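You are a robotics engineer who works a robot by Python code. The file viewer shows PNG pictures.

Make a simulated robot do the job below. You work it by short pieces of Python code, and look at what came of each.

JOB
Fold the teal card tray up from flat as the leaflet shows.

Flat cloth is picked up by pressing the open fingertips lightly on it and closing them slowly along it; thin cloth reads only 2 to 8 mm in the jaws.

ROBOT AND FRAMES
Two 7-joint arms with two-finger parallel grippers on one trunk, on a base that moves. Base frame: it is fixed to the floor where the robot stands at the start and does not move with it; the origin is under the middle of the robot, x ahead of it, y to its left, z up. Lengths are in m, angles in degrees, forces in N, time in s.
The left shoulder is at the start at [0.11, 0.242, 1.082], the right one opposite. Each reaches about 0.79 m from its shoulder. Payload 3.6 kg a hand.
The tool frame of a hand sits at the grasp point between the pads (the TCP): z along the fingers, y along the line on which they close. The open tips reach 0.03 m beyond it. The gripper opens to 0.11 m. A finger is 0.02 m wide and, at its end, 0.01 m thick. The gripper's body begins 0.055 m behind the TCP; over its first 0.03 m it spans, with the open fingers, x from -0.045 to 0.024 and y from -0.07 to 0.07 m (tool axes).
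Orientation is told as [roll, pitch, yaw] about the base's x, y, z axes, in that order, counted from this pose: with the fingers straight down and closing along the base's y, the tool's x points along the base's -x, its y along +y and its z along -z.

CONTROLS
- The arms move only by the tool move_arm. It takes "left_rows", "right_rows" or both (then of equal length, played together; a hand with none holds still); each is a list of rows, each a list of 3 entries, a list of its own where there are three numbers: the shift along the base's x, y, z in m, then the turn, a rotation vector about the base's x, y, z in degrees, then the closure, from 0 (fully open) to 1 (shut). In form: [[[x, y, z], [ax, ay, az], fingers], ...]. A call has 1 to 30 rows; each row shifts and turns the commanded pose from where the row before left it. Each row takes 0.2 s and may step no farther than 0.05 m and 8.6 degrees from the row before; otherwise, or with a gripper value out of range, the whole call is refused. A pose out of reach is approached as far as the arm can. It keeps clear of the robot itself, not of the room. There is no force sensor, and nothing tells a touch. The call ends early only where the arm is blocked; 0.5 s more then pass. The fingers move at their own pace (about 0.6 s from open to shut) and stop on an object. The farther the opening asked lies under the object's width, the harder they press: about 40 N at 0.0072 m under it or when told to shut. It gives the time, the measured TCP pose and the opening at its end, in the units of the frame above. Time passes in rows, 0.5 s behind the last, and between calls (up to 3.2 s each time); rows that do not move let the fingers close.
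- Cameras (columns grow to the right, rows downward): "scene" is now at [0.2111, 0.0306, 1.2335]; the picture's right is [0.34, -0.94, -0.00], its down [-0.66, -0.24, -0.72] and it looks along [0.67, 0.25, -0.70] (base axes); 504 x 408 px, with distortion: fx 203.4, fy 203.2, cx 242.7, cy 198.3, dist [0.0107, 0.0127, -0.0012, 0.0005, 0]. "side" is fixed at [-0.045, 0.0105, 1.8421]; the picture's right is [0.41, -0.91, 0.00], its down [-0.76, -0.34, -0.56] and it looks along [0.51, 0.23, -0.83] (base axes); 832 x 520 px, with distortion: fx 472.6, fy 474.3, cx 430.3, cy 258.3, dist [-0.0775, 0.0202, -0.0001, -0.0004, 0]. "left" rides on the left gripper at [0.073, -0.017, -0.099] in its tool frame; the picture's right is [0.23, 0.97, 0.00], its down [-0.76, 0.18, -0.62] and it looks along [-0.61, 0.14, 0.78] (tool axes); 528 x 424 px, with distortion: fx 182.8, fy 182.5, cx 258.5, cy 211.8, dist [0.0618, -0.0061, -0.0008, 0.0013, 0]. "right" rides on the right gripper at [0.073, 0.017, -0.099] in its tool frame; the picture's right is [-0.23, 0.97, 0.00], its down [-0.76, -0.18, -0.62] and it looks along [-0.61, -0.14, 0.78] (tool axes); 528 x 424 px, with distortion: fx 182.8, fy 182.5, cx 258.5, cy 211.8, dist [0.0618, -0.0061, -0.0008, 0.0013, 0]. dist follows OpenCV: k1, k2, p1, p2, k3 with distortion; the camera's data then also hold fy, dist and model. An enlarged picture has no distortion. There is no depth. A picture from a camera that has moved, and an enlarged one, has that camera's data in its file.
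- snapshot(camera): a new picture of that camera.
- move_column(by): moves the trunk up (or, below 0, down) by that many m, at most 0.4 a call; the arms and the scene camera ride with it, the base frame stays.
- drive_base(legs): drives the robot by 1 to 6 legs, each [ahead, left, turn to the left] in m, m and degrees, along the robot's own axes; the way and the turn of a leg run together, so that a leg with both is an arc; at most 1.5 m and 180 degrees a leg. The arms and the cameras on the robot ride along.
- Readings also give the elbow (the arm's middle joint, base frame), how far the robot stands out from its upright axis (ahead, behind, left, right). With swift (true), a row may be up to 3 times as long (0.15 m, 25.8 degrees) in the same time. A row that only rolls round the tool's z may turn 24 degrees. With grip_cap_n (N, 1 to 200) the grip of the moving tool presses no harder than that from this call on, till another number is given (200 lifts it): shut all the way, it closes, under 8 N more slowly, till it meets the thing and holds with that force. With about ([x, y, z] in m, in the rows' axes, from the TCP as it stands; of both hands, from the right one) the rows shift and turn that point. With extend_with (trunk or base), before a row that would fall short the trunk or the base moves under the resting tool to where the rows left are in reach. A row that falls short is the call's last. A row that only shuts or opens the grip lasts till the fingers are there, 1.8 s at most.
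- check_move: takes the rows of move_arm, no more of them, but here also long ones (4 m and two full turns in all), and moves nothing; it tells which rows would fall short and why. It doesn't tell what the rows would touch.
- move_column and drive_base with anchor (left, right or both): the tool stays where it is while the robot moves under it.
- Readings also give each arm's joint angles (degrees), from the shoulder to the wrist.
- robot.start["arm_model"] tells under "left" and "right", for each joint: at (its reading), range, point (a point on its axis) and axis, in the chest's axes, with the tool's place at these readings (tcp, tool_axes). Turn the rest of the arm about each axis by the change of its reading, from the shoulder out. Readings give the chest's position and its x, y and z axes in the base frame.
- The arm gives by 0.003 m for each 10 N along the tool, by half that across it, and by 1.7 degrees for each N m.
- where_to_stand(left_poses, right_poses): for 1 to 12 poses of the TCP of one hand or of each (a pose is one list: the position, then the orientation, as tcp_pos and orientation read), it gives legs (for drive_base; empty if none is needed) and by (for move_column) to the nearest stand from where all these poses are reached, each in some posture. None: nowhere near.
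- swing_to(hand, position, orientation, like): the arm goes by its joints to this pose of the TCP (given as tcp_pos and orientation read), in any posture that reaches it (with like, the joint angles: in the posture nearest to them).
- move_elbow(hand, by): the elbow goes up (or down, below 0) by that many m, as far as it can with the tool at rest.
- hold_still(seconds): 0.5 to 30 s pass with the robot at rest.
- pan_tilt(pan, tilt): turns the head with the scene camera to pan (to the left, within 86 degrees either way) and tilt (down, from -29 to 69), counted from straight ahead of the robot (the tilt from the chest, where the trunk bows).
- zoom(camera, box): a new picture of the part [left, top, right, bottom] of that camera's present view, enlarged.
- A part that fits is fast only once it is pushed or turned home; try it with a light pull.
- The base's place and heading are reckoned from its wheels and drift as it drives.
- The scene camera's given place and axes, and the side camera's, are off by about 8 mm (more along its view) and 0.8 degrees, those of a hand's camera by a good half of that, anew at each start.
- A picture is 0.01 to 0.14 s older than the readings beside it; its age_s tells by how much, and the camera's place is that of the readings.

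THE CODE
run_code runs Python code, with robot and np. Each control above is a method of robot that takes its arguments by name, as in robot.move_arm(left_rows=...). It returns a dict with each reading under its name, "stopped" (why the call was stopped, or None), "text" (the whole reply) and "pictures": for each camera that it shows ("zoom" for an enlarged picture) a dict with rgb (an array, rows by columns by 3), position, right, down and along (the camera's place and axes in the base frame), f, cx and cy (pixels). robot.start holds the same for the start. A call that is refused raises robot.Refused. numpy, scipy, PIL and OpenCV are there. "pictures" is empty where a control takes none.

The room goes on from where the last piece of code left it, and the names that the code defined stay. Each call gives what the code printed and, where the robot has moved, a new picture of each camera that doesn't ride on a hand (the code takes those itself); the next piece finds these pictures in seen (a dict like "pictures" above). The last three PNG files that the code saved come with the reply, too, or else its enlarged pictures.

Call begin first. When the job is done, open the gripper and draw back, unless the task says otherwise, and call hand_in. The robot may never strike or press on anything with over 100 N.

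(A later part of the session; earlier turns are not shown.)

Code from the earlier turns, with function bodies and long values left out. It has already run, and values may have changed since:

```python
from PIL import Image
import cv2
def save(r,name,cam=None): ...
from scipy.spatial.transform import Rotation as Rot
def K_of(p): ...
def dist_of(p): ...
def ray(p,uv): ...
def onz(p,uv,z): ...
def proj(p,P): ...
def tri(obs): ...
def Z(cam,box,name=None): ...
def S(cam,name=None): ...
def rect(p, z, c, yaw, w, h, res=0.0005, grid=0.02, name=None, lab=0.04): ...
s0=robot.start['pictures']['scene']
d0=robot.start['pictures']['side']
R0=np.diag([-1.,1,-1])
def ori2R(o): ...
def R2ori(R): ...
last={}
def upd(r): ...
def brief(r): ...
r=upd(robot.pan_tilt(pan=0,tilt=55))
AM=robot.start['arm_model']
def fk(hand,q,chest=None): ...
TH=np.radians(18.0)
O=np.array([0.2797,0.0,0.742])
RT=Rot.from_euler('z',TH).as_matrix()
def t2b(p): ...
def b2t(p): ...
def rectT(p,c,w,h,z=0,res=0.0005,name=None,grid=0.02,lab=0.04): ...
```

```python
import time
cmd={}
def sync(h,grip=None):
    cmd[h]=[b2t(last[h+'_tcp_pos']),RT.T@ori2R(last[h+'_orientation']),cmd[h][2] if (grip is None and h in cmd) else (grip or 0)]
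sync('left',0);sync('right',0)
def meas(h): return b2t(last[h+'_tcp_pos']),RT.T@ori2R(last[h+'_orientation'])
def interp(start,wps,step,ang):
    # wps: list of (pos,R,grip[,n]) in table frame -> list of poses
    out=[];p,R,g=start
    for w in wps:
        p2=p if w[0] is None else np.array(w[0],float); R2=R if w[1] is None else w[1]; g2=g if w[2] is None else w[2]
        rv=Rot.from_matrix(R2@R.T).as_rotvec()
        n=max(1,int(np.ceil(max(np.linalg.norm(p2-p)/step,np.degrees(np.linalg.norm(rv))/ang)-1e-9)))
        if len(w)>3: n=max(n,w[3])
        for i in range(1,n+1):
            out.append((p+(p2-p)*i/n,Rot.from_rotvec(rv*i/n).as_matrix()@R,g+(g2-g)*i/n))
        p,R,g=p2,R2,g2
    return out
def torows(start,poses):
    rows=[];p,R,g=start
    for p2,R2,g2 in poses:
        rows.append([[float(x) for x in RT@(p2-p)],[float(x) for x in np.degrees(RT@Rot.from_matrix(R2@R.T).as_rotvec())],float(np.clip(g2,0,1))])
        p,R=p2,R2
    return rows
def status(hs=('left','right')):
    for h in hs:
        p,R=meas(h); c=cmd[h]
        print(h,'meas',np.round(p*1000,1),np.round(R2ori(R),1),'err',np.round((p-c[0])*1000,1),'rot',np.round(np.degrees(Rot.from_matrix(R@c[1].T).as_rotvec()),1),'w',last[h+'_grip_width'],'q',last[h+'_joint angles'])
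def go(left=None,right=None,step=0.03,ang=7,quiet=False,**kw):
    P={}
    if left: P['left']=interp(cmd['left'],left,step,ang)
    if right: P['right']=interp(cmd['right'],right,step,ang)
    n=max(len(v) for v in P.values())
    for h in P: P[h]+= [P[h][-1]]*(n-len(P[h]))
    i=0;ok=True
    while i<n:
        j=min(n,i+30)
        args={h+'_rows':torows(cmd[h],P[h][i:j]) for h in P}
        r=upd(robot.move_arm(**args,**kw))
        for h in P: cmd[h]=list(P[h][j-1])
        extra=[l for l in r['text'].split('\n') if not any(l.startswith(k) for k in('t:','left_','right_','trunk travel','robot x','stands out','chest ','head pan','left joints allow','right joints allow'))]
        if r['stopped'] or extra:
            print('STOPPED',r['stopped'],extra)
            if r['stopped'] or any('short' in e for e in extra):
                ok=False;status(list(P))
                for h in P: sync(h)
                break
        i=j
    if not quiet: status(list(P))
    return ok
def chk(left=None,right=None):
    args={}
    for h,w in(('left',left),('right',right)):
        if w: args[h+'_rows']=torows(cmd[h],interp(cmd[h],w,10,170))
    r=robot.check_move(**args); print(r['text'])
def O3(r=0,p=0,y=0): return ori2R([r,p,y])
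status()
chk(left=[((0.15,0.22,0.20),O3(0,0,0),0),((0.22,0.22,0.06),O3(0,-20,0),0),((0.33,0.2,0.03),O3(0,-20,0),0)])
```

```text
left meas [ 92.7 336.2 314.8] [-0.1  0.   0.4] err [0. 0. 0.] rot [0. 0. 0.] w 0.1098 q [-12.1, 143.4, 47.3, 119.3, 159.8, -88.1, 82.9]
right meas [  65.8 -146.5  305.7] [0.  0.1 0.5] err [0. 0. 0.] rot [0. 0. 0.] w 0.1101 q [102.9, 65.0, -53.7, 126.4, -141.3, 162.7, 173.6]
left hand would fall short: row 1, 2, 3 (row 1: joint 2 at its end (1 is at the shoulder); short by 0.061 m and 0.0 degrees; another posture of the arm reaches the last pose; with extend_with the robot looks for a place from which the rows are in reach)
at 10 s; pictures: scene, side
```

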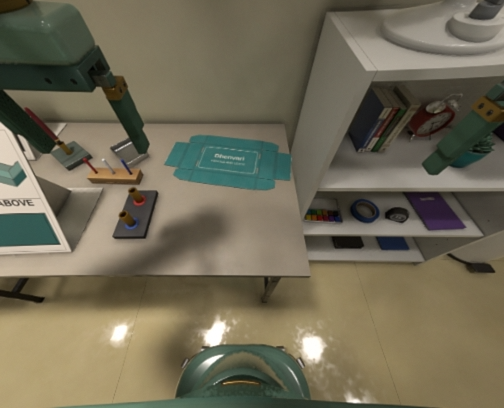

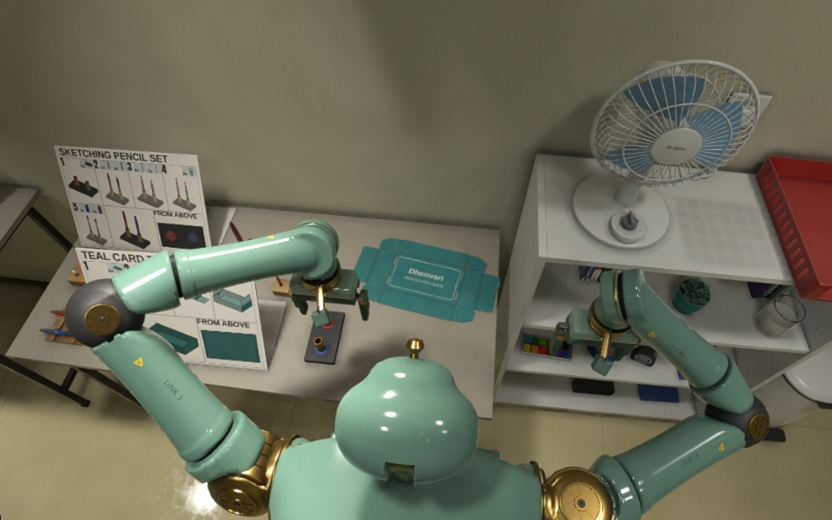

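```python
from scipy.optimize import least_squares
def ik(h,pT,RTt,q0,wreg=0.002):
    pb=t2b(pT);Rb=RT@RTt; rg=np.array(AM[h]['range']);mid=rg.mean(1);half=(rg[:,1]-rg[:,0])/2
    def f(q):
        p,R,_=fk(h,q)
        return np.r_[(p-pb)*10,Rot.from_matrix(R@Rb.T).as_rotvec()*2,wreg*((q-mid)/half)**3]
    s=least_squares(f,np.clip(q0,rg[:,0]+1,rg[:,1]-1),bounds=(rg[:,0],rg[:,1]),x_scale=50,max_nfev=100)
    e=np.linalg.norm(s.fun[:6]); 
    return s.x,e
def postures(h,pT,R,n=25):
    rg=np.array(AM[h]['range']);out=[]
    rs=np.random.RandomState(0)
    for i in range(n):
        q,e=ik(h,pT,R,rs.uniform(rg[:,0],rg[:,1]),wreg=0.01)
        if e<0.003 and not any(np.abs(q-o).max()<15 for o in out): out.append(q)
    for q in out:
        print(h,np.round(q),'margin',np.round(np.minimum(q-rg[:,0],rg[:,1]-q).min()),'elbow',np.round(b2t(fk(h,q)[2][3]),2))
    return out
t0=time.time()
pl_=postures('left',(0.12,0.25,0.06),O3(0,0,0))
pr_=postures('right',(0.12,0.05,0.06),O3(0,0,0))
print(time.time()-t0)
```

```text
left [ 108.   29. -111.  114. -120.   85. -119.] margin 30.0 elbow [0.07 0.52 0.34]
left [  95.   32.  -96.  114.  109. -101.  115.] margin 30.0 elbow [0.06 0.53 0.29]
right [ 108.   29. -111.  115. -120.   85. -118.] margin 29.0 elbow [ 0.07 -0.22  0.34]
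right [  95.   32.  -96.  115.  109. -101.  116.] margin 29.0 elbow [ 0.06 -0.23  0.29]
4.901172161102295
at 10 s; pictures: none, as the robot has not moved
```

```python
sd=seen['side']
bl=b2t(onz(sd,(267,369),0.742)[0]); bl2=b2t(onz(sd,(107,354),0.742)[0]);print(bl,bl2)
def onY(p,uv,Y):
    d=ray(p,uv)[0]@RT;o=b2t(p['position']);return o+d*(Y-o[1])/d[1]
def onX(p,uv,X):
    d=ray(p,uv)[0]@RT;o=b2t(p['position']);return o+d*(X-o[0])/d[0]
print(onY(d0,(249,259),bl[1]),onY(d0,(75,247),bl2[1]))
sc=seen['scene']
print('holder tops',b2t(tri([(sd,(318,342)),(sc,(123,215))])[0]), b2t(tri([(d0,(325,316)),(sc,(132,191))])[0]))
# elbow family
def family(h,pT,R,q0):
    pb=t2b(pT);Rb=RT@R; rg=np.array(AM[h]['range'])
    for ez in (0.15,0.2,0.25,0.3,0.35,0.4,0.45,0.5,0.55):
        def f(q):
            p,Rr,pts=fk(h,q)
            return np.r_[(p-pb)*10,Rot.from_matrix(Rr@Rb.T).as_rotvec()*2,(b2t(pts[3])[2]-ez)]
        s=least_squares(f,q0,bounds=(rg[:,0],rg[:,1]),x_scale=50,max_nfev=100)
        print(np.round(s.x),np.round(b2t(fk(h,s.x)[2][3]),2),round(np.linalg.norm(s.fun),3))
family('left',(0.12,0.25,0.06),O3(),pl_[0]);print()
family('left',(0.12,0.25,0.06),O3(),pl_[1])
```

```text
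[0.0562 0.5537 0.    ] [0.0411 0.9779 0.    ]
[0.1962 0.5537 0.2755] [0.1931 0.9779 0.2572]
holder tops [0.1116 0.423  0.0735] [0.1773 0.4212 0.0779]
[  71.   29.  -68.  114. -164.  132. -152.] [0.03 0.52 0.19] 0.039
[  74.   29.  -72.  114. -160.  128. -148.] [0.03 0.52 0.2 ] 0.0
[  86.   32.  -85.  114. -143.  112. -135.] [0.05 0.53 0.25] 0.0
[  98.   31.  -99.  114. -130.   97. -126.] [0.06 0.53 0.3 ] 0.0
[ 109.   28. -112.  114. -119.   83. -118.] [0.07 0.52 0.35] 0.0
[ 120.   23. -125.  114. -107.   69. -113.] [0.07 0.49 0.4 ] 0.0
[ 130.   15. -137.  114.  -93.   52. -110.] [0.07 0.45 0.45] 0.0
[ 137.    6. -147.  114.  -78.   38. -111.] [0.06 0.41 0.49] 0.014
[ 137.    6. -147.  114.  -78.   38. -111.] [0.06 0.41 0.49] 0.064

[  62.   24.  -58.  114.  119. -150.  133.] [0.01 0.5  0.15] 0.0
[  74.   29.  -72.  114.  112. -128.  123.] [0.03 0.52 0.2 ] 0.0
[  86.   32.  -85.  114.  110. -112.  118.] [0.05 0.53 0.25] 0.0
[ 98.  31. -99. 114. 109. -97. 114.] [0.06 0.53 0.3 ] 0.0
[ 109.   28. -112.  114.  109.  -83.  109.] [0.07 0.52 0.35] 0.0
[ 120.   23. -125.  114.  111.  -69.  105.] [0.07 0.49 0.4 ] 0.0
[ 130.   15. -137.  114.  115.  -52.   98.] [0.07 0.45 0.45] 0.0
[ 137.    6. -147.  114.  122.  -38.   88.] [0.06 0.41 0.49] 0.015
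[ 137.    6. -147.  114.  122.  -38.   88.] [0.06 0.41 0.49] 0.064
at 10 s; pictures: none, as the robot has not moved
```

```python
def ik_e(h,pT,R,q0,ez):
    pb=t2b(pT);Rb=RT@R; rg=np.array(AM[h]['range'])
    def f(q):
        p,Rr,pts=fk(h,q)
        return np.r_[(p-pb)*10,Rot.from_matrix(Rr@Rb.T).as_rotvec()*2,0.3*(b2t(pts[3])[2]-ez)]
    s=least_squares(f,np.clip(q0,rg[:,0]+1,rg[:,1]-1),bounds=(rg[:,0],rg[:,1]),x_scale=50,max_nfev=100)
    return s.x,np.linalg.norm(s.fun[:6])
def preview(h,q1):
    q0=np.array(last[h+'_joint angles'])
    for s in np.linspace(0,1,7):
        p,R,pts=fk(h,q0+(q1-q0)*s); print(round(s,2),np.round(b2t(p),2),np.round(R2ori(RT.T@R)),'wrist',np.round(b2t(pts[5]),2),'elb',np.round(b2t(pts[3]),2))
qL,e=ik_e('left',(0.10,0.28,0.25),O3(),pl_[1],0.45);print(qL,e);preview('left',qL)
qR,e=ik_e('right',(0.03,-0.05,0.2),O3(),pr_[1],0.40);print(qR,e);preview('right',qR)
qR0,e=ik_e('right',(0.03,-0.05,0.2),O3(),pr_[0],0.40);print(qR0,e);preview('right',qR0)
```

```text
[ 130.5146   37.5009  -99.1092  120.3269  143.6791 -103.8073  112.5168] 1.9245512247282012e-10
0.0 [0.09 0.34 0.31] [ 0. -0.  1.] wrist [0.09 0.34 0.5 ] elb [-0.08  0.56  0.56]
0.17 [0.09 0.46 0.34] [-10.  -5.  25.] wrist [0.06 0.48 0.53] elb [-0.18  0.64  0.53]
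0.33 [0.08 0.52 0.32] [-23.   2.  37.] wrist [0.04 0.58 0.49] elb [-0.23  0.69  0.44]
0.5 [0.09 0.48 0.28] [-33.  11.  34.] wrist [0.06 0.59 0.43] elb [-0.19  0.7   0.35]
0.67 [0.11 0.4  0.26] [-34.  14.  20.] wrist [0.11 0.51 0.41] elb [-0.11  0.68  0.31]
0.83 [0.1  0.31 0.26] [-23.  10.   7.] wrist [0.12 0.39 0.43] elb [-0.02  0.63  0.35]
1.0 [0.1  0.28 0.25] [-0. -0.  0.] wrist [0.1  0.28 0.44] elb [0.02 0.56 0.45]
[ 123.8983   56.0261  -97.8736  141.9804  136.0877 -104.8682  118.3002] 8.865302972871949e-11
0.0 [ 0.07 -0.15  0.3 ] [0. 0. 0.] wrist [ 0.07 -0.15  0.49] elb [-0.06 -0.37  0.35]
0.17 [ 0.04 -0.06  0.3 ] [ 19. -10.  48.] wrist [ 0.06 -0.12  0.48] elb [-0.05 -0.36  0.36]
0.33 [-0.01  0.05  0.37] [ 50. -40.  55.] wrist [ 0.06 -0.1   0.46] elb [-0.04 -0.35  0.36]
0.5 [0.02 0.1  0.46] [ 98. -44.   6.] wrist [ 0.06 -0.08  0.44] elb [-0.04 -0.35  0.37]
0.67 [0.12 0.11 0.43] [ 92. -24. -24.] wrist [ 0.05 -0.07  0.43] elb [-0.03 -0.34  0.38]
0.83 [0.13 0.05 0.28] [ 48. -17. -25.] wrist [ 0.04 -0.06  0.41] elb [-0.03 -0.34  0.39]
1.0 [ 0.03 -0.05  0.2 ] [ 0. -0. -0.] wrist [ 0.03 -0.05  0.39] elb [-0.02 -0.33  0.4 ]
[ 123.8913   56.0111  -97.8696  141.9692 -109.9786  104.856  -127.7604] 1.626358568396837e-09
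0.0 [ 0.07 -0.15  0.3 ] [0. 0. 0.] wrist [ 0.07 -0.15  0.49] elb [-0.06 -0.37  0.35]
0.17 [ 0.07 -0.13  0.29] [-3.  2. 62.] wrist [ 0.06 -0.12  0.48] elb [-0.05 -0.36  0.36]
0.33 [ 0.07 -0.12  0.27] [ -0.   5. 123.] wrist [ 0.06 -0.1   0.46] elb [-0.04 -0.35  0.36]
0.5 [ 0.07 -0.1   0.25] [   4.    3. -177.] wrist [ 0.06 -0.08  0.44] elb [-0.04 -0.35  0.37]
0.67 [ 0.06 -0.08  0.24] [   5.   -1. -117.] wrist [ 0.05 -0.07  0.43] elb [-0.03 -0.34  0.38]
0.83 [ 0.05 -0.06  0.22] [  1.  -3. -58.] wrist [ 0.04 -0.06  0.41] elb [-0.03 -0.34  0.39]
1.0 [ 0.03 -0.05  0.2 ] [ 0.  0. -0.] wrist [ 0.03 -0.05  0.39] elb [-0.02 -0.33  0.4 ]
at 10 s; pictures: none, as the robot has not moved
```

```python
r=upd(robot.move_column(by=0.15)); sync('left');sync('right');status()
qL,e=ik_e('left',(0.08,0.30,0.40),O3(),pl_[1],0.58);print(qL,e);preview('left',qL)
qR,e=ik_e('right',(0.04,-0.10,0.36),O3(),pr_[1],0.52);print(qR,e);preview('right',qR)
```

```text
left meas [ 93.3 335.1 464.1] [0.1 0.3 0.3] err [0. 0. 0.] rot [0. 0. 0.] w 0.1098 q [-27.3, 146.9, 47.8, 108.1, 159.4, -90.4, 78.3]
right meas [  65.9 -145.5  453.5] [ 0.  -0.1  0.4] err [0. 0. 0.] rot [0. 0. 0.] w 0.1101 q [99.3, 61.0, -62.9, 116.3, -141.2, 155.7, 172.5]
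[ 117.0561   39.6766  -95.7662  115.0193  143.1268 -109.8023  109.5649] 1.17358045351248e-10
0.0 [0.09 0.34 0.47] [0. 0. 0.] wrist [0.09 0.34 0.66] elb [-0.1   0.54  0.71]
0.17 [0.08 0.49 0.5 ] [-6. -6. 26.] wrist [0.05 0.5  0.69] elb [-0.21  0.63  0.69]
0.33 [0.05 0.57 0.47] [-19.   1.  41.] wrist [0.01 0.62 0.65] elb [-0.27  0.68  0.61]
0.5 [0.05 0.54 0.41] [-28.  11.  39.] wrist [0.02 0.63 0.58] elb [-0.25  0.7   0.51]
0.67 [0.08 0.45 0.39] [-31.  15.  25.] wrist [0.07 0.56 0.55] elb [-0.17  0.69  0.46]
0.83 [0.08 0.35 0.39] [-22.  10.  10.] wrist [0.1  0.43 0.57] elb [-0.08  0.64  0.49]
1.0 [0.08 0.3  0.4 ] [-0. -0.  0.] wrist [0.08 0.3  0.59] elb [-0.03  0.57  0.58]
[ 105.9061   62.5366  -88.4262  129.5958  138.9883 -116.6864  107.037 ] 2.2434563655226295e-11
0.0 [ 0.07 -0.14  0.46] [-0. -0.  0.] wrist [ 0.07 -0.14  0.65] elb [-0.09 -0.35  0.51]
0.17 [ 0.05 -0.05  0.46] [ 21. -16.  44.] wrist [ 0.06 -0.13  0.63] elb [-0.09 -0.35  0.51]
0.33 [0.03 0.05 0.54] [ 55. -50.  39.] wrist [ 0.06 -0.13  0.61] elb [-0.09 -0.35  0.52]
0.5 [0.09 0.07 0.64] [107. -48. -22.] wrist [ 0.06 -0.12  0.6 ] elb [-0.09 -0.35  0.52]
0.67 [0.19 0.02 0.59] [ 91. -29. -45.] wrist [ 0.05 -0.11  0.58] elb [-0.09 -0.35  0.52]
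0.83 [ 0.16 -0.03  0.44] [ 42. -23. -35.] wrist [ 0.05 -0.1   0.57] elb [-0.09 -0.35  0.52]
1.0 [ 0.04 -0.1   0.36] [ 0. -0. -0.] wrist [ 0.04 -0.1   0.55] elb [-0.09 -0.35  0.52]
at 12 s; pictures: scene, side
```

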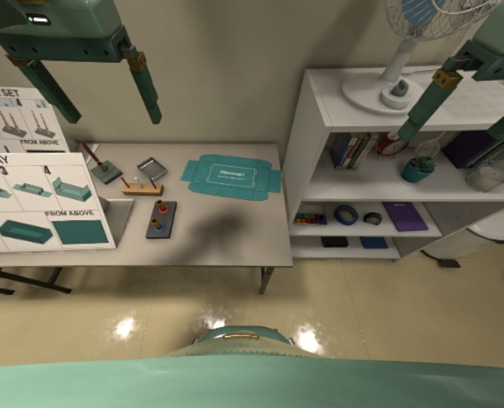

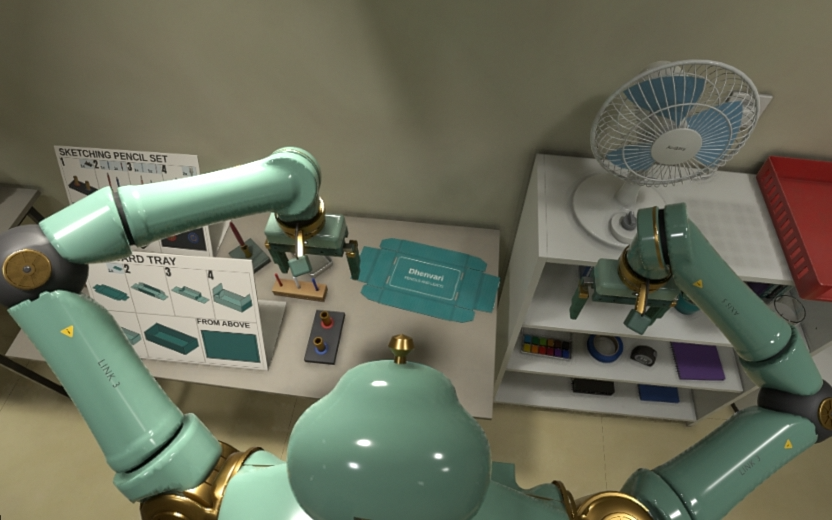

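```python
def swing(h,pT,R,like=None):
    a=dict(hand=h,position=[float(x) for x in t2b(pT)],orientation=[float(x) for x in R2ori(RT@R)])
    if like is not None: a['like']=[float(x) for x in like]
    r=upd(robot.swing_to(**a)); cmd[h]=[np.array(pT,float),R,cmd[h][2]]; print(r['stopped']); status([h]); print('elbow',b2t(last[h+'_elbow']))
swing('left',(0.08,0.30,0.40),O3(),qL)
swing('right',(0.04,-0.10,0.36),O3(),qR)
```

```text
None
left meas [ 81.5 301.  400.5] [-0.1  0.2 -0.1] err [1.5 1.  0.5] rot [-0.1  0.2 -0.1] w 0.1098 q [116.3, 39.8, -95.9, 114.7, 142.6, -109.6, 108.9]
elbow [-0.0265  0.567   0.5824]
None
right meas [ 40.5 -99.8 360.3] [ 0.1 -0.2  0.1] err [0.5 0.2 0.3] rot [ 0.1 -0.2  0.1] w 0.1101 q [108.3, 62.4, -91.2, 129.6, 138.2, -114.7, 105.7]
elbow [-0.0974 -0.3561  0.5289]
at 23 s; pictures: scene, side
```

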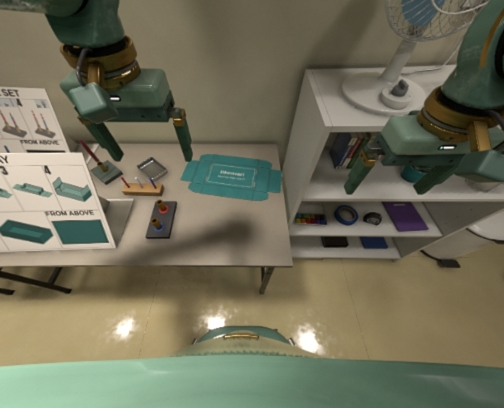

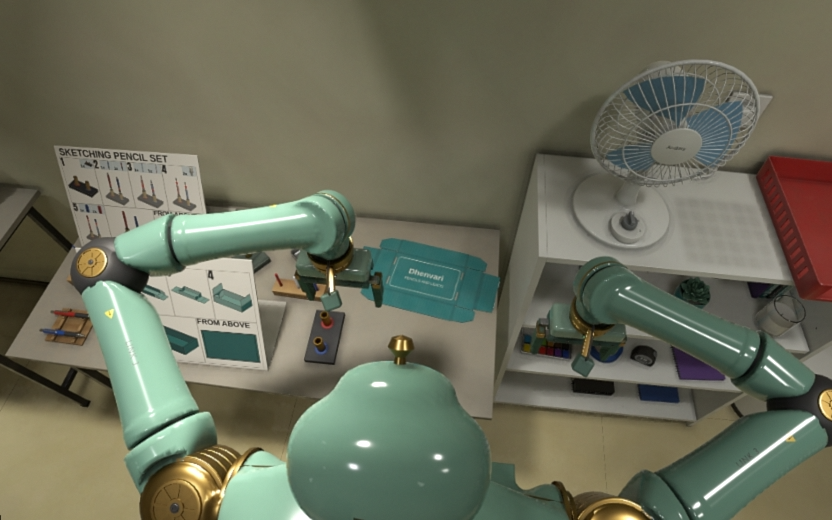

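```python
r=upd(robot.move_column(by=-0.15)); sync('left');sync('right');status()
chk(left=[((0.15,0.2,0.15),O3(0,0,0),0),((0.2,0.2,0.05),O3(0,0,0),0)])
go(left=[((0.15,0.2,0.15),O3(0,0,0),0),((0.2,0.2,0.06),O3(0,0,0),0)])
print(b2t(last['left_elbow']))
p1=S('left','a.png')
p2=Z('left',[120,130,440,300],'b.png')
```

```text
left meas [ 79.4 300.1 250.4] [-0.1  0.1 -0.1] err [0. 0. 0.] rot [0. 0. 0.] w 0.1098 q [137.9, 41.1, -106.4, 125.8, 143.8, -97.4, 108.4]
right meas [  39.3 -101.   210.2] [ 0.1 -0.3 -0.1] err [0. 0. 0.] rot [0. 0. 0.] w 0.1101 q [118.3, 67.3, -90.3, 140.3, 140.7, -114.7, 111.9]
every row is in reach
left meas [200.3 203.   59. ] [ 0.1 -0.1 -0.1] err [ 0.3  3.  -1. ] rot [ 0.1 -0.1 -0.1] w 0.1098 q [107.5, 16.1, -110.5, 90.2, 116.9, -83.4, 96.6]
[0.0919 0.4532 0.3461]
at 28 s; pictures: scene, side, a.png, b.png
```

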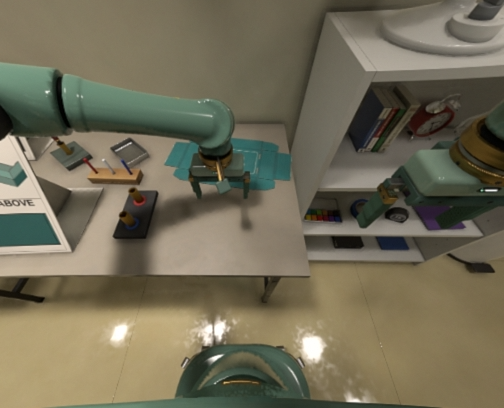

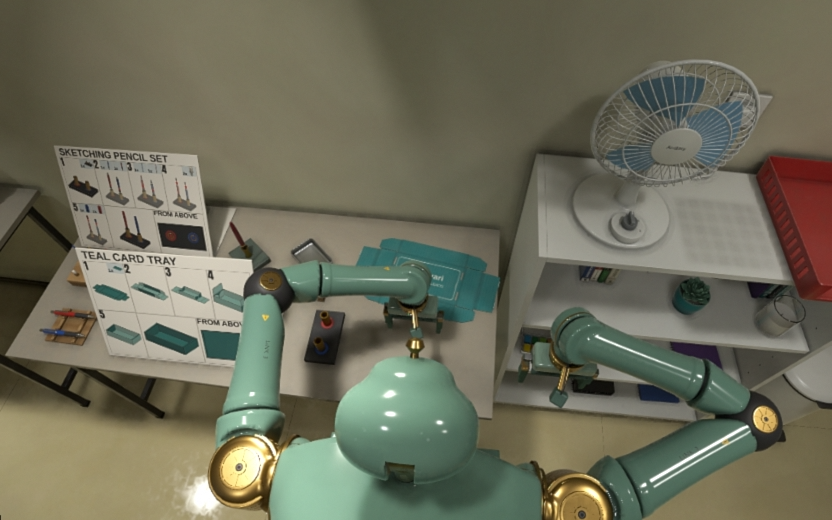

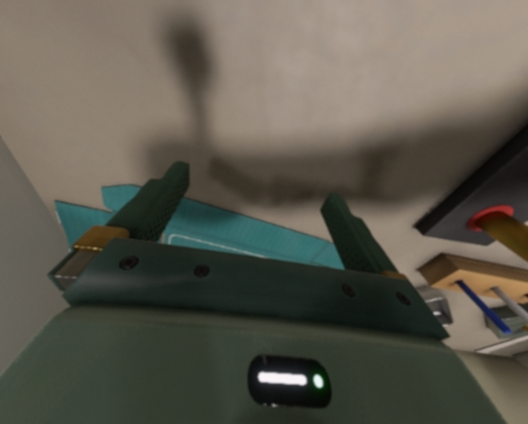

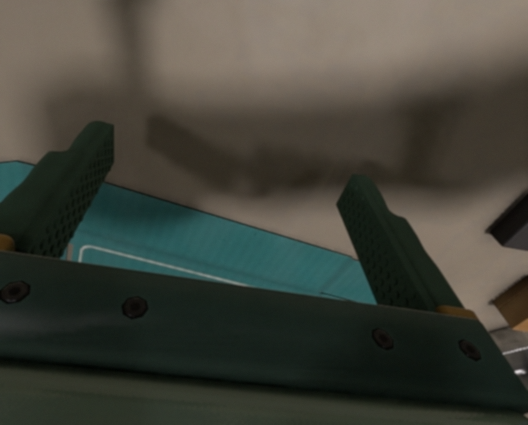

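```python
r=upd(robot.hold_still(seconds=1)); status()
p2=Z('left',[210,185,300,257],'a.png')
p3=Z('scene',[180,150,270,222],'b.png')
p4=Z('left',[30,160,150,256],'c.png')
```

```text
left meas [200.6 200.8  59.9] [ 0.1 -0.2 -0.1] err [ 0.6  0.8 -0.1] rot [ 0.1 -0.2 -0.1] w 0.1098 q [107.5, 16.1, -110.4, 90.2, 116.9, -83.4, 96.7]
right meas [  41.  -100.2  209.4] [ 0.1 -0.1 -0. ] err [ 1.6  0.8 -0.8] rot [0.  0.2 0.1] w 0.1101 q [118.3, 67.2, -90.4, 140.3, 140.7, -114.7, 111.8]
at 29 s; pictures: scene, side, a.png, b.png, c.png
```

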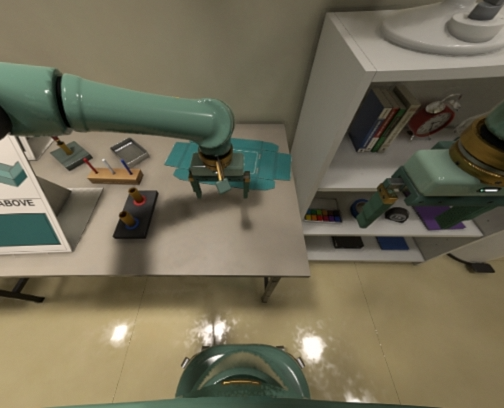

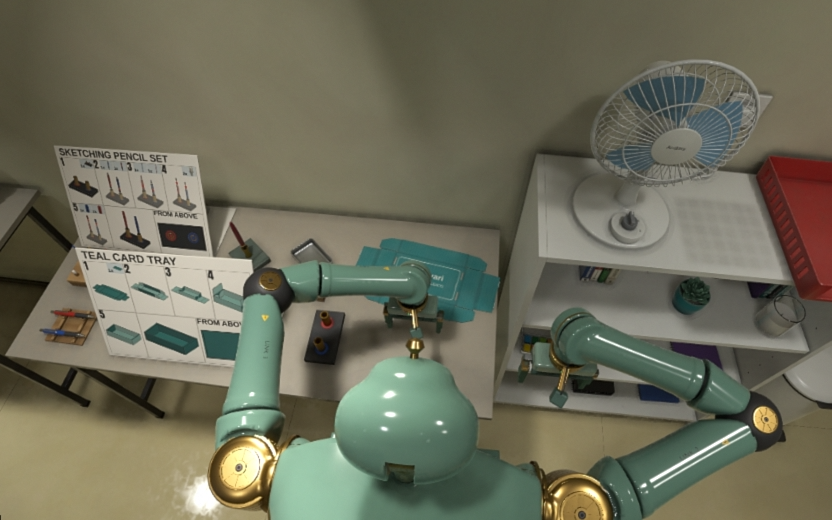

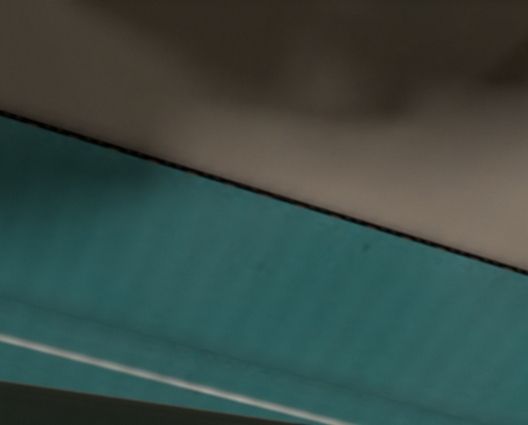

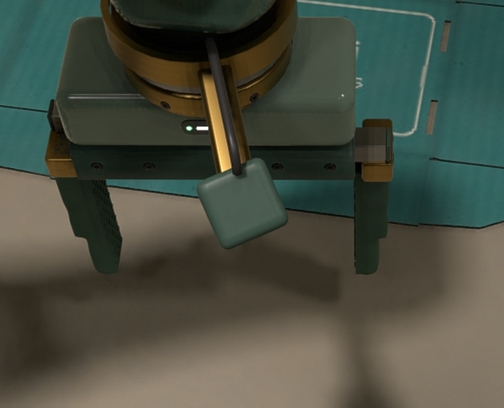

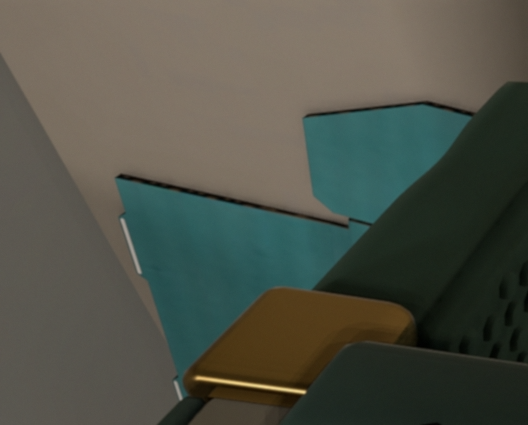

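```python
go(left=[((0.2,0.2,0.04),O3(),0)],quiet=True)
for z in np.arange(0.038,0.021,-0.002):
    go(left=[((0.2,0.2,z),O3(),0,2)],quiet=True)
    p,R=meas('left'); print(round(z*1000,1),np.round(p*1000,1),np.round(R2ori(R),1),last['left_joint angles'])
    if p[2]-z>0.003: break
go(left=[((0.2,0.2,0.06),O3(),0)])
```

```text
38.0 [199.2 202.2  37.4] [ 0.2 -0.1 -0.1] [104.9, 15.3, -111.1, 88.6, 114.1, -81.7, 96.0]
36.0 [199.7 200.8  35.6] [ 0.2 -0.1 -0.1] [104.6, 15.2, -111.1, 88.3, 113.9, -81.6, 95.9]
34.0 [199.7 200.6  33.6] [ 0.2 -0.1 -0.1] [104.2, 15.1, -111.2, 88.1, 113.5, -81.4, 95.8]
32.0 [199.9 198.7  31.8] [ 0.2 -0.1 -0.1] [104.0, 15.0, -111.2, 87.9, 113.4, -81.2, 95.7]
30.0 [199.3 200.6  29.7] [-0.1  0.  -0. ] [103.9, 15.0, -111.3, 87.9, 113.1, -81.1, 95.8]
28.0 [199.4 201.2  27.6] [-0.1  0.  -0. ] [103.6, 14.9, -111.3, 87.8, 112.9, -80.9, 95.7]
26.0 [199.6 201.3  27.5] [ 0.  -0.2 -0.1] [103.6, 14.9, -111.3, 87.6, 112.9, -80.9, 95.6]
24.0 [199.7 201.3  27.5] [-0.  -0.1 -0.1] [103.5, 14.8, -111.3, 87.4, 113.0, -81.0, 95.4]
left meas [200.4 200.9  60.9] [-0.1 -0.2 -0.1] err [0.4 0.9 0.9] rot [-0.1 -0.2 -0.1] w 0.1098 q [107.4, 15.9, -110.1, 89.9, 116.8, -83.7, 96.7]
at 35 s; pictures: scene, side
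```

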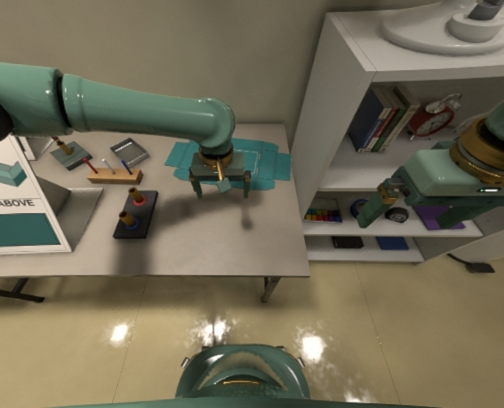

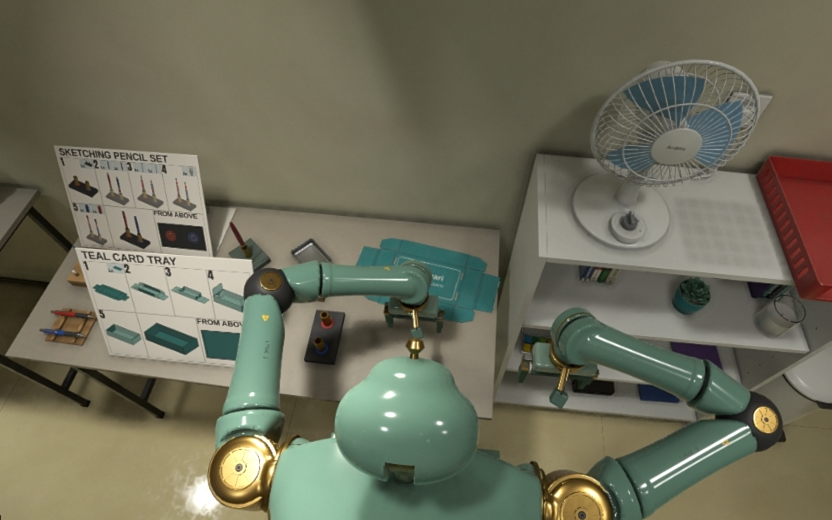

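```python
O=np.array([0.2797,0.0,0.7395])
for h in cmd: cmd[h][0]=cmd[h][0]+np.array([0,0,0.0025])
def tcp(tip,R): return np.array(tip,float)-0.03*R[:,2]
def tipof(h,m=True):
    p,R=meas(h) if m else cmd[h][:2]
    return p+0.03*R[:,2]
def touch(h,d=(0,0,-1),maxd=0.015,stp=0.0015,thr=0.0018,verbose=False):
    d=np.array(d,float);d/=np.linalg.norm(d)
    upd(robot.hold_still(seconds=0.5))
    e0=(cmd[h][0]-meas(h)[0])@d; s=0
    while s<maxd:
        go(**{h:[(cmd[h][0]+d*stp,None,None)]},quiet=True); s+=stp
        e=(cmd[h][0]-meas(h)[0])@d-e0
        if verbose: print(round(s*1000,1),round(e*1000,1),np.round(tipof(h)*1000,1))
        if e>thr: print('touch',h,'tip',np.round(tipof(h)*1000,1),'press mm',round(e*1000,1)); return True
    print('no touch',np.round(tipof(h)*1000,1)); return False
R=O3(0,-25,-8)
w=[(tcp((0.30,0.205,0.04),R),R,0),(tcp((0.335,0.205,0.012),R),R,0)]
chk(left=w)
go(left=w)
print(b2t(last['left_elbow']))
touch('left',verbose=True)
_=rectT(Z('side',[330,210,530,340]),(0.35,0.2),0.5,0.3,z=0.0015,res=0.0006,name='a.png')
```

```text
every row is in reach
left meas [323.9 207.6  38.3] [ -0.  -24.9  -8. ] err [ 1.5  0.8 -0.9] rot [ 0.   0.1 -0. ] w 0.1098 q [100.0, 14.4, -108.1, 76.0, 84.8, -67.4, 83.0]
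[0.0899 0.4421 0.3094]
1.5 0.4 [337.6 204.7  10.2]
3.0 0.5 [336.5 204.5   8.8]
4.5 0.6 [336.3 204.5   7.4]
6.0 2.0 [335.9 204.9   7.3]
touch left tip [335.9 204.9   7.3] press mm 2.0
at 40 s; pictures: scene, side, a.png
```

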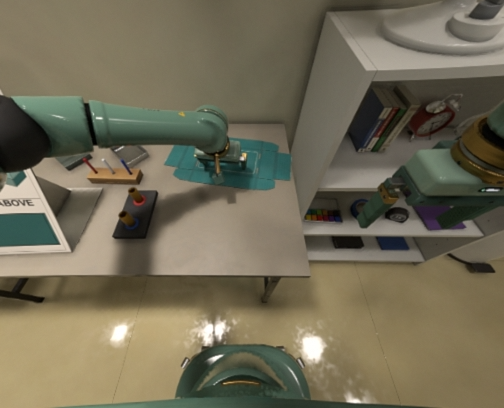

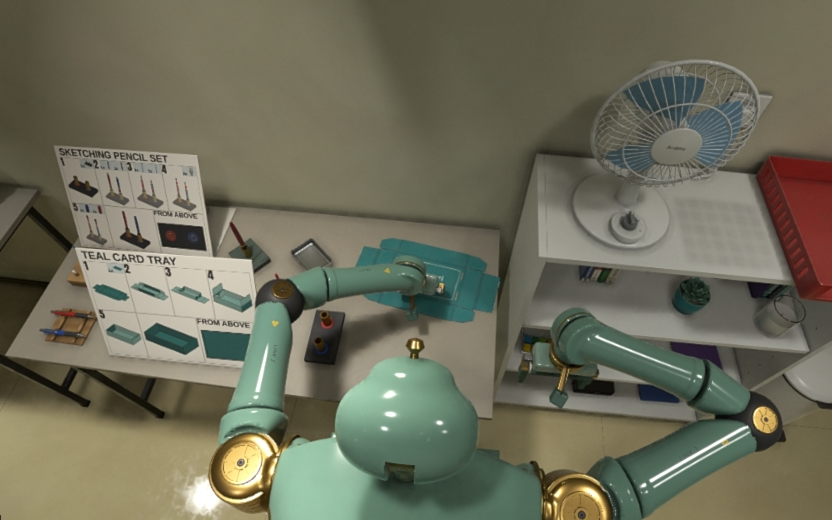

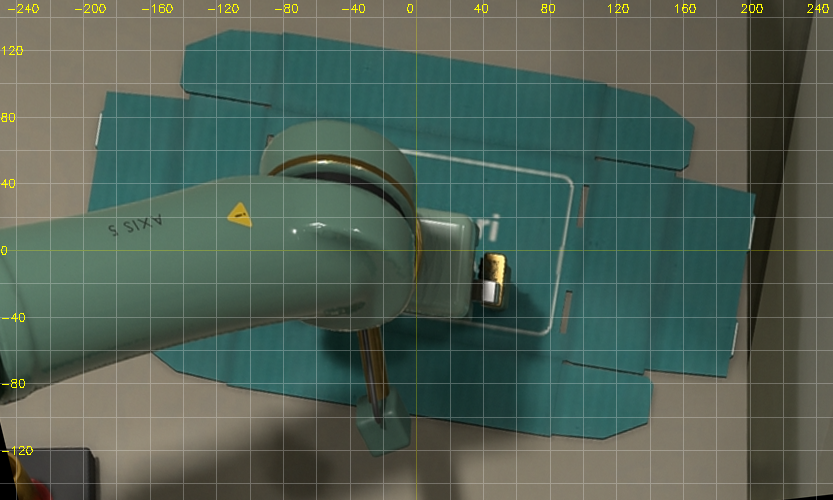

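```python
z=tipof('left',False)[2]
R=O3(0,-25,0)
go(left=[(tcp((0.285,0.195,z),R),R,0)],step=0.01)
_=rectT(Z('side',[310,230,530,368]),(0.30,0.2),0.5,0.3,z=0.0015,res=0.0006,name='a.png')
```

```text
left meas [273.7 195.5  34.3] [  0.  -25.2   0.1] err [1.4 0.5 1.1] rot [ 0.  -0.2  0.1] w 0.1098 q [102.3, 14.2, -112.1, 88.1, 81.6, -74.2, 106.9]
at 41 s; pictures: scene, side, a.png
```

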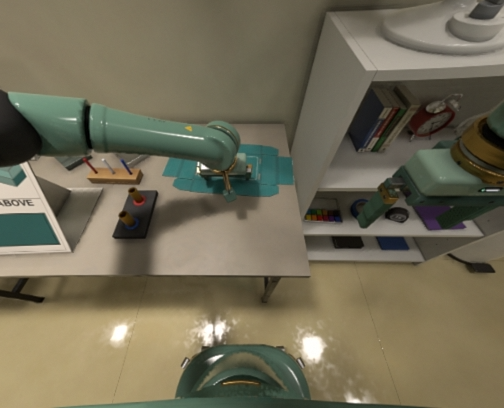

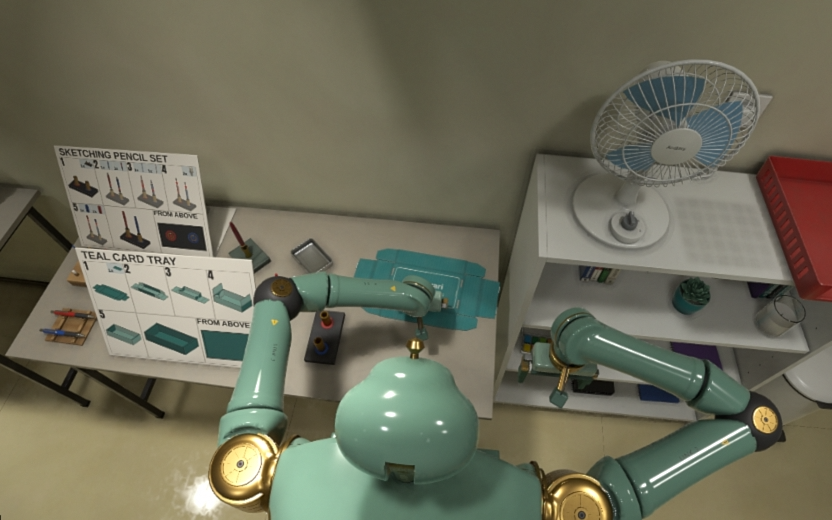

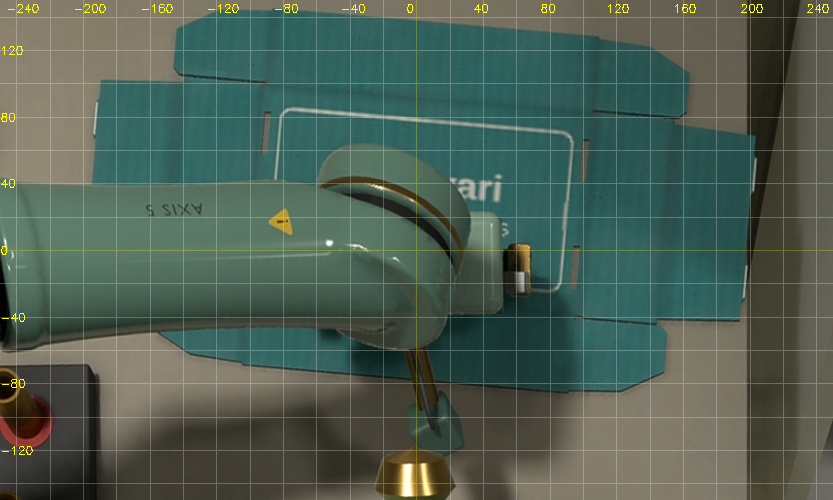

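```python
z=z-0.002
R=O3(0,-25,2)
go(left=[(tcp((0.285,0.195,z),O3(0,-25,0)),None,0),(tcp((0.255,0.172,z),R),R,0)],step=0.008)
_=rectT(Z('side',[310,230,530,368]),(0.30,0.2),0.5,0.3,z=0.0015,res=0.0006,name='a.png')
```

```text
left meas [243.9 173.1  33.5] [  0.1 -25.3   1.9] err [1.6 1.5 2.3] rot [ 0.1 -0.3 -0.1] w 0.1098 q [102.7, 11.4, -112.7, 92.3, 81.6, -78.6, 116.8]
at 43 s; pictures: scene, side, a.png
```

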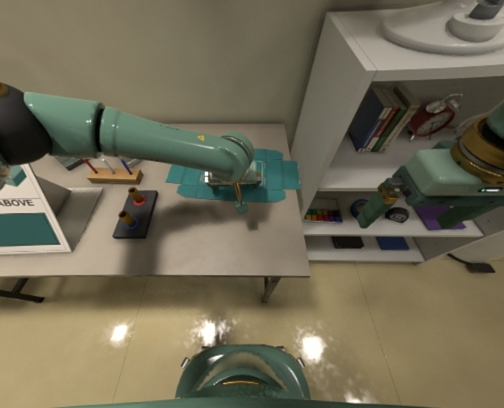

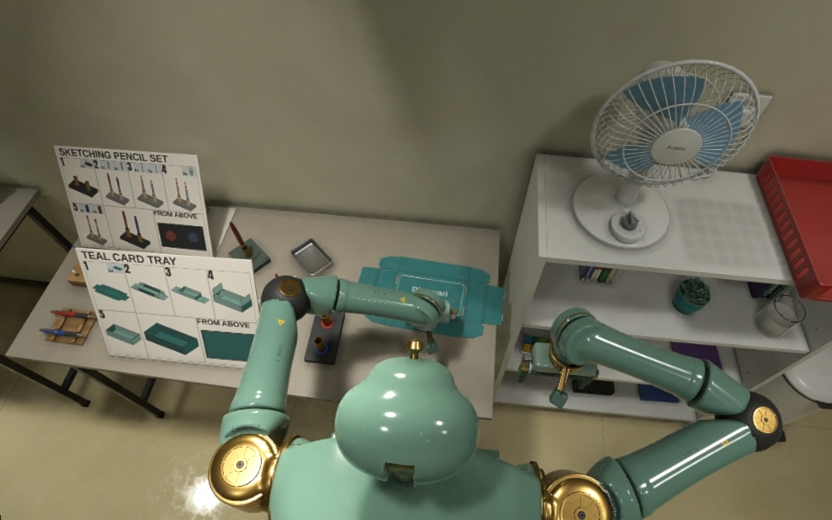

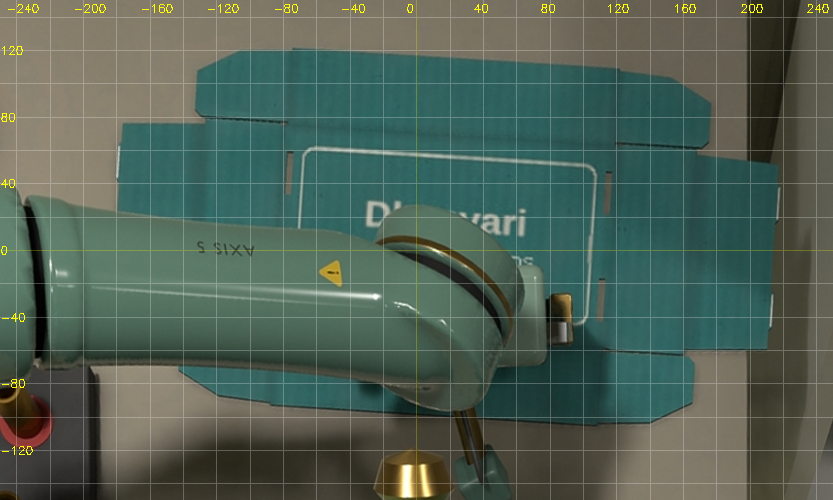

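```python
R=O3(0,-25,0)
go(left=[(tcp((0.255,0.172,0.025),R),R,0),(tcp((0.345,0.185,0.02),R),R,0),(tcp((0.345,0.185,0.010),R),R,0)],quiet=True)
go(left=[(tcp((0.345,0.185,0.0045),R),R,0,2)])
R2=O3(0,-25,4)
go(left=[(tcp((0.265,0.170,0.0045),R2),R2,0)],step=0.005)
_=rectT(Z('side',[310,240,530,378]),(0.25,0.2),0.5,0.3,z=0.0015,res=0.0006,name='a.png')
```

```text
left meas [331.8 186.4  34.8] [  0.1 -24.8  -0. ] err [-0.5  1.4  3.1] rot [0.1 0.2 0. ] w 0.1097 q [98.8, 7.9, -108.0, 68.4, 86.0, -70.7, 90.9]
left meas [254.3 169.5  33.5] [  0.  -25.5   4.1] err [2.  0.4 1.8] rot [ 0.  -0.5  0.1] w 0.1098 q [102.7, 9.7, -112.9, 88.9, 82.9, -78.5, 117.1]
at 49 s; pictures: scene, side, a.png
```

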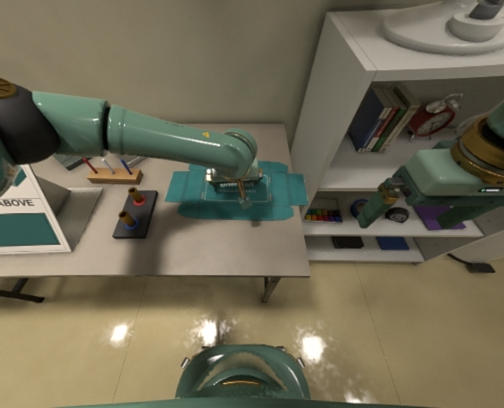

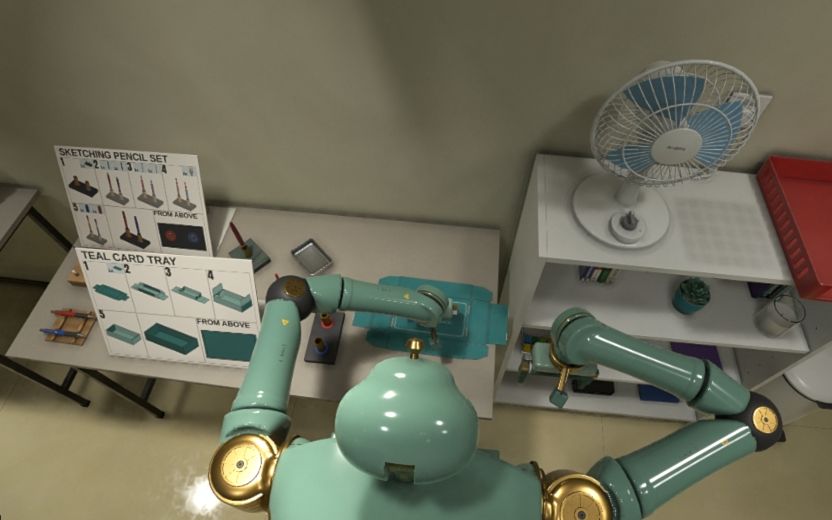

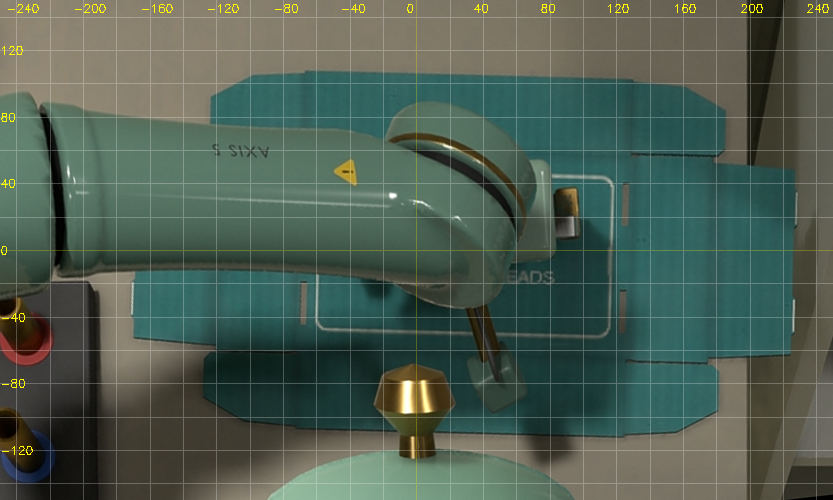

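```python
R2=O3(0,-25,5.5)
go(left=[(tcp((0.155,0.160,0.0045),R2),R2,0)],step=0.005)
go(left=[(tcp((0.155,0.160,0.04),R2),R2,0),((0.20,0.2,0.17),O3(0,0,0),0)])
upd(robot.hold_still(seconds=1.5))
pL=S('left','b.png')
_=rectT(pL,(0.17,0.165),0.46,0.28,z=0.0015,name='a.png')
```

```text
left meas [143.4 159.   34.1] [ -0.  -25.2   5.7] err [1.1 0.2 2.4] rot [ 0.  -0.2  0.2] w 0.1097 q [105.6, 7.8, -117.1, 110.1, 82.7, -89.1, 144.5]
left meas [201.2 202.1 168.8] [-0.1  0.2  0.3] err [ 1.2  2.1 -1.2] rot [-0.1  0.2  0.3] w 0.1098 q [116.6, 18.4, -102.6, 92.3, 130.8, -97.1, 101.1]
at 58 s; pictures: scene, side, b.png, a.png
```

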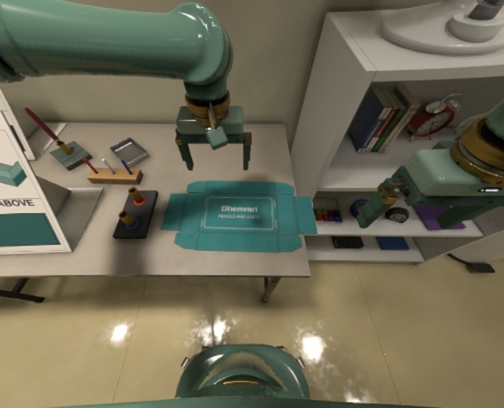

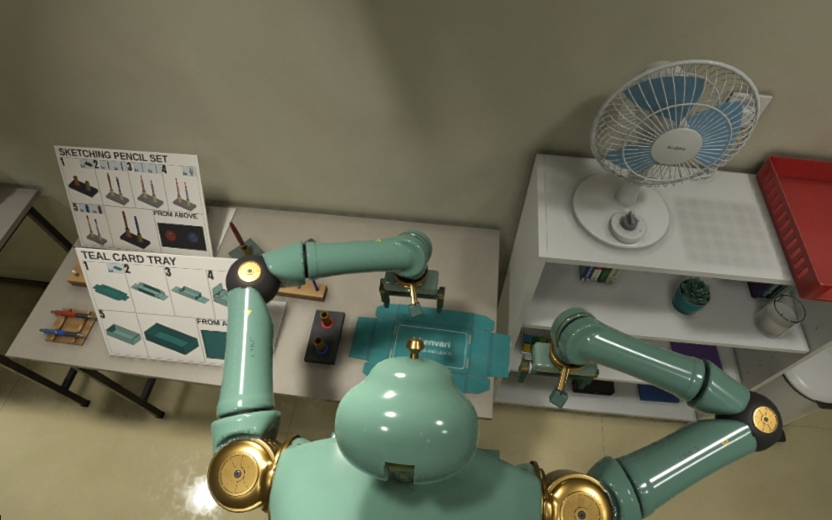

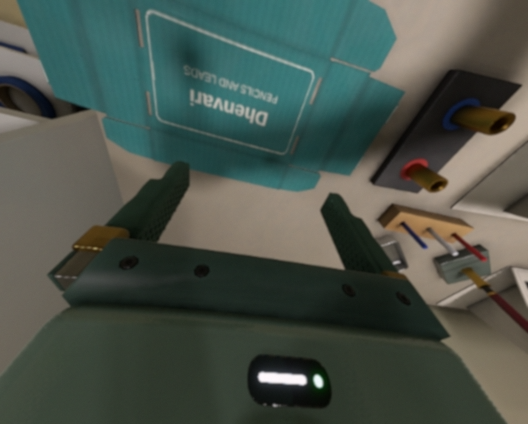

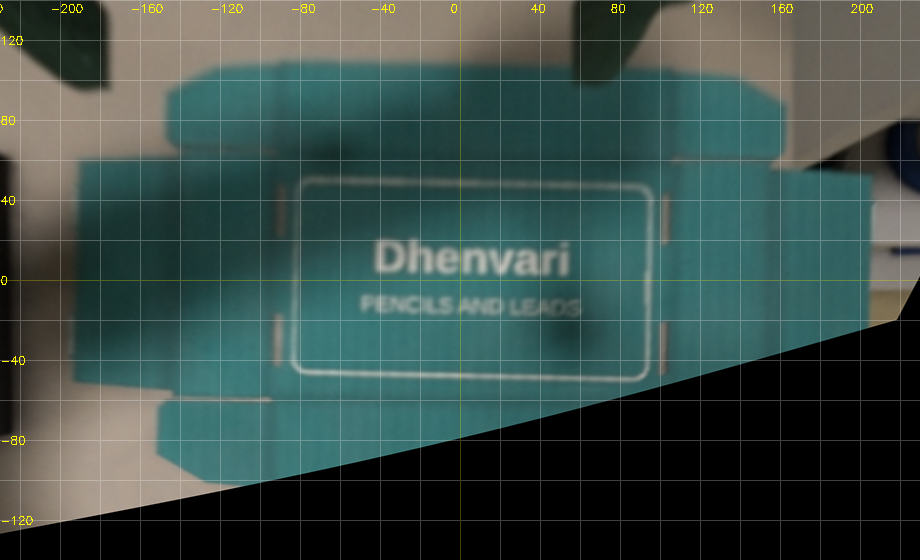

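```python
def zoomAt(cam,ptsT,name=None,m=4):
    p=S(cam); uv=proj(p,[t2b(q) for q in ptsT]); H,W=p['rgb'].shape[:2]
    l,t=uv.min(0)-m; r_,b=uv.max(0)+m
    l=max(0,l);t=max(0,t);r_=min(W,r_);b=min(H,b)
    z=Z(cam,[int(l),int(t),int(np.ceil(r_)),int(np.ceil(b))],name); z['cam']=cam
    return z
def boxpts(c,hx,hy,z0=0,z1=0): return [(c[0]+a*hx,c[1]+b*hy,z) for a in(-1,1) for b in(-1,1) for z in(z0,z1)]
BP=boxpts((0.171,0.159),0.066,0.105,0.002,0.002)
views=[]
def grab(cam):
    upd(robot.hold_still(seconds=1.5)); z=zoomAt(cam,BP); views.append(z); return z
for p,o in [((0.20,0.2,0.17),(0,0,0)),((0.25,0.16,0.12),(0,-10,0)),((0.17,0.12,0.13),(0,0,-80)),((0.2,0.2,0.2),(0,-20,35)),((0.16,0.15,0.16),(20,0,-120))]:
    ok=go(left=[(p,O3(*o),0)],quiet=True)
    grab('left'); print(ok,last['left_joint angles'],b2t(last['left_elbow']))
go(left=[((0.10,0.33,0.22),O3(0,0,-60),0)])
def mosaic(ims,name,cols=3,w=400):
    ims=[cv2.resize(i,(w,int(w*i.shape[0]/i.shape[1])),interpolation=cv2.INTER_AREA) for i in ims]; h=max(i.shape[0] for i in ims)
    rows=(len(ims)+cols-1)//cols; M=np.zeros((rows*h,cols*w,3),np.uint8)
    for k,i in enumerate(ims): M[(k//cols)*h:(k//cols)*h+i.shape[0],(k%cols)*w:(k%cols+1)*w]=i
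    Image.fromarray(M).save(name)
mosaic([rectT(v,(0.171,0.159),0.23,0.14,z=0.002) for v in views],'a.png')
```

```text
True [116.6, 18.3, -102.7, 92.4, 130.7, -97.0, 101.3] [0.0827 0.465  0.3993]
True [109.6, 9.5, -103.7, 81.5, 113.7, -89.7, 99.2] [0.095  0.417  0.3615]
True [104.0, 7.1, -93.4, 88.5, 122.1, -104.4, 34.2] [0.0979 0.4032 0.3368]
True [132.3, 10.3, -115.5, 99.9, 124.0, -91.6, 146.4] [0.0668 0.4249 0.4772]
True [109.6, 19.9, -95.5, 113.1, 100.9, -90.6, 3.0] [0.0873 0.4718 0.3627]
left meas [102.6 333.5 219.2] [  0.1  -0.3 -59.9] err [ 2.6  3.5 -0.8] rot [-0.2 -0.2  0.1] w 0.1098 q [131.6, 47.0, -106.9, 125.1, 136.8, -98.9, 44.4]
at 80 s; pictures: scene, side, a.png
```

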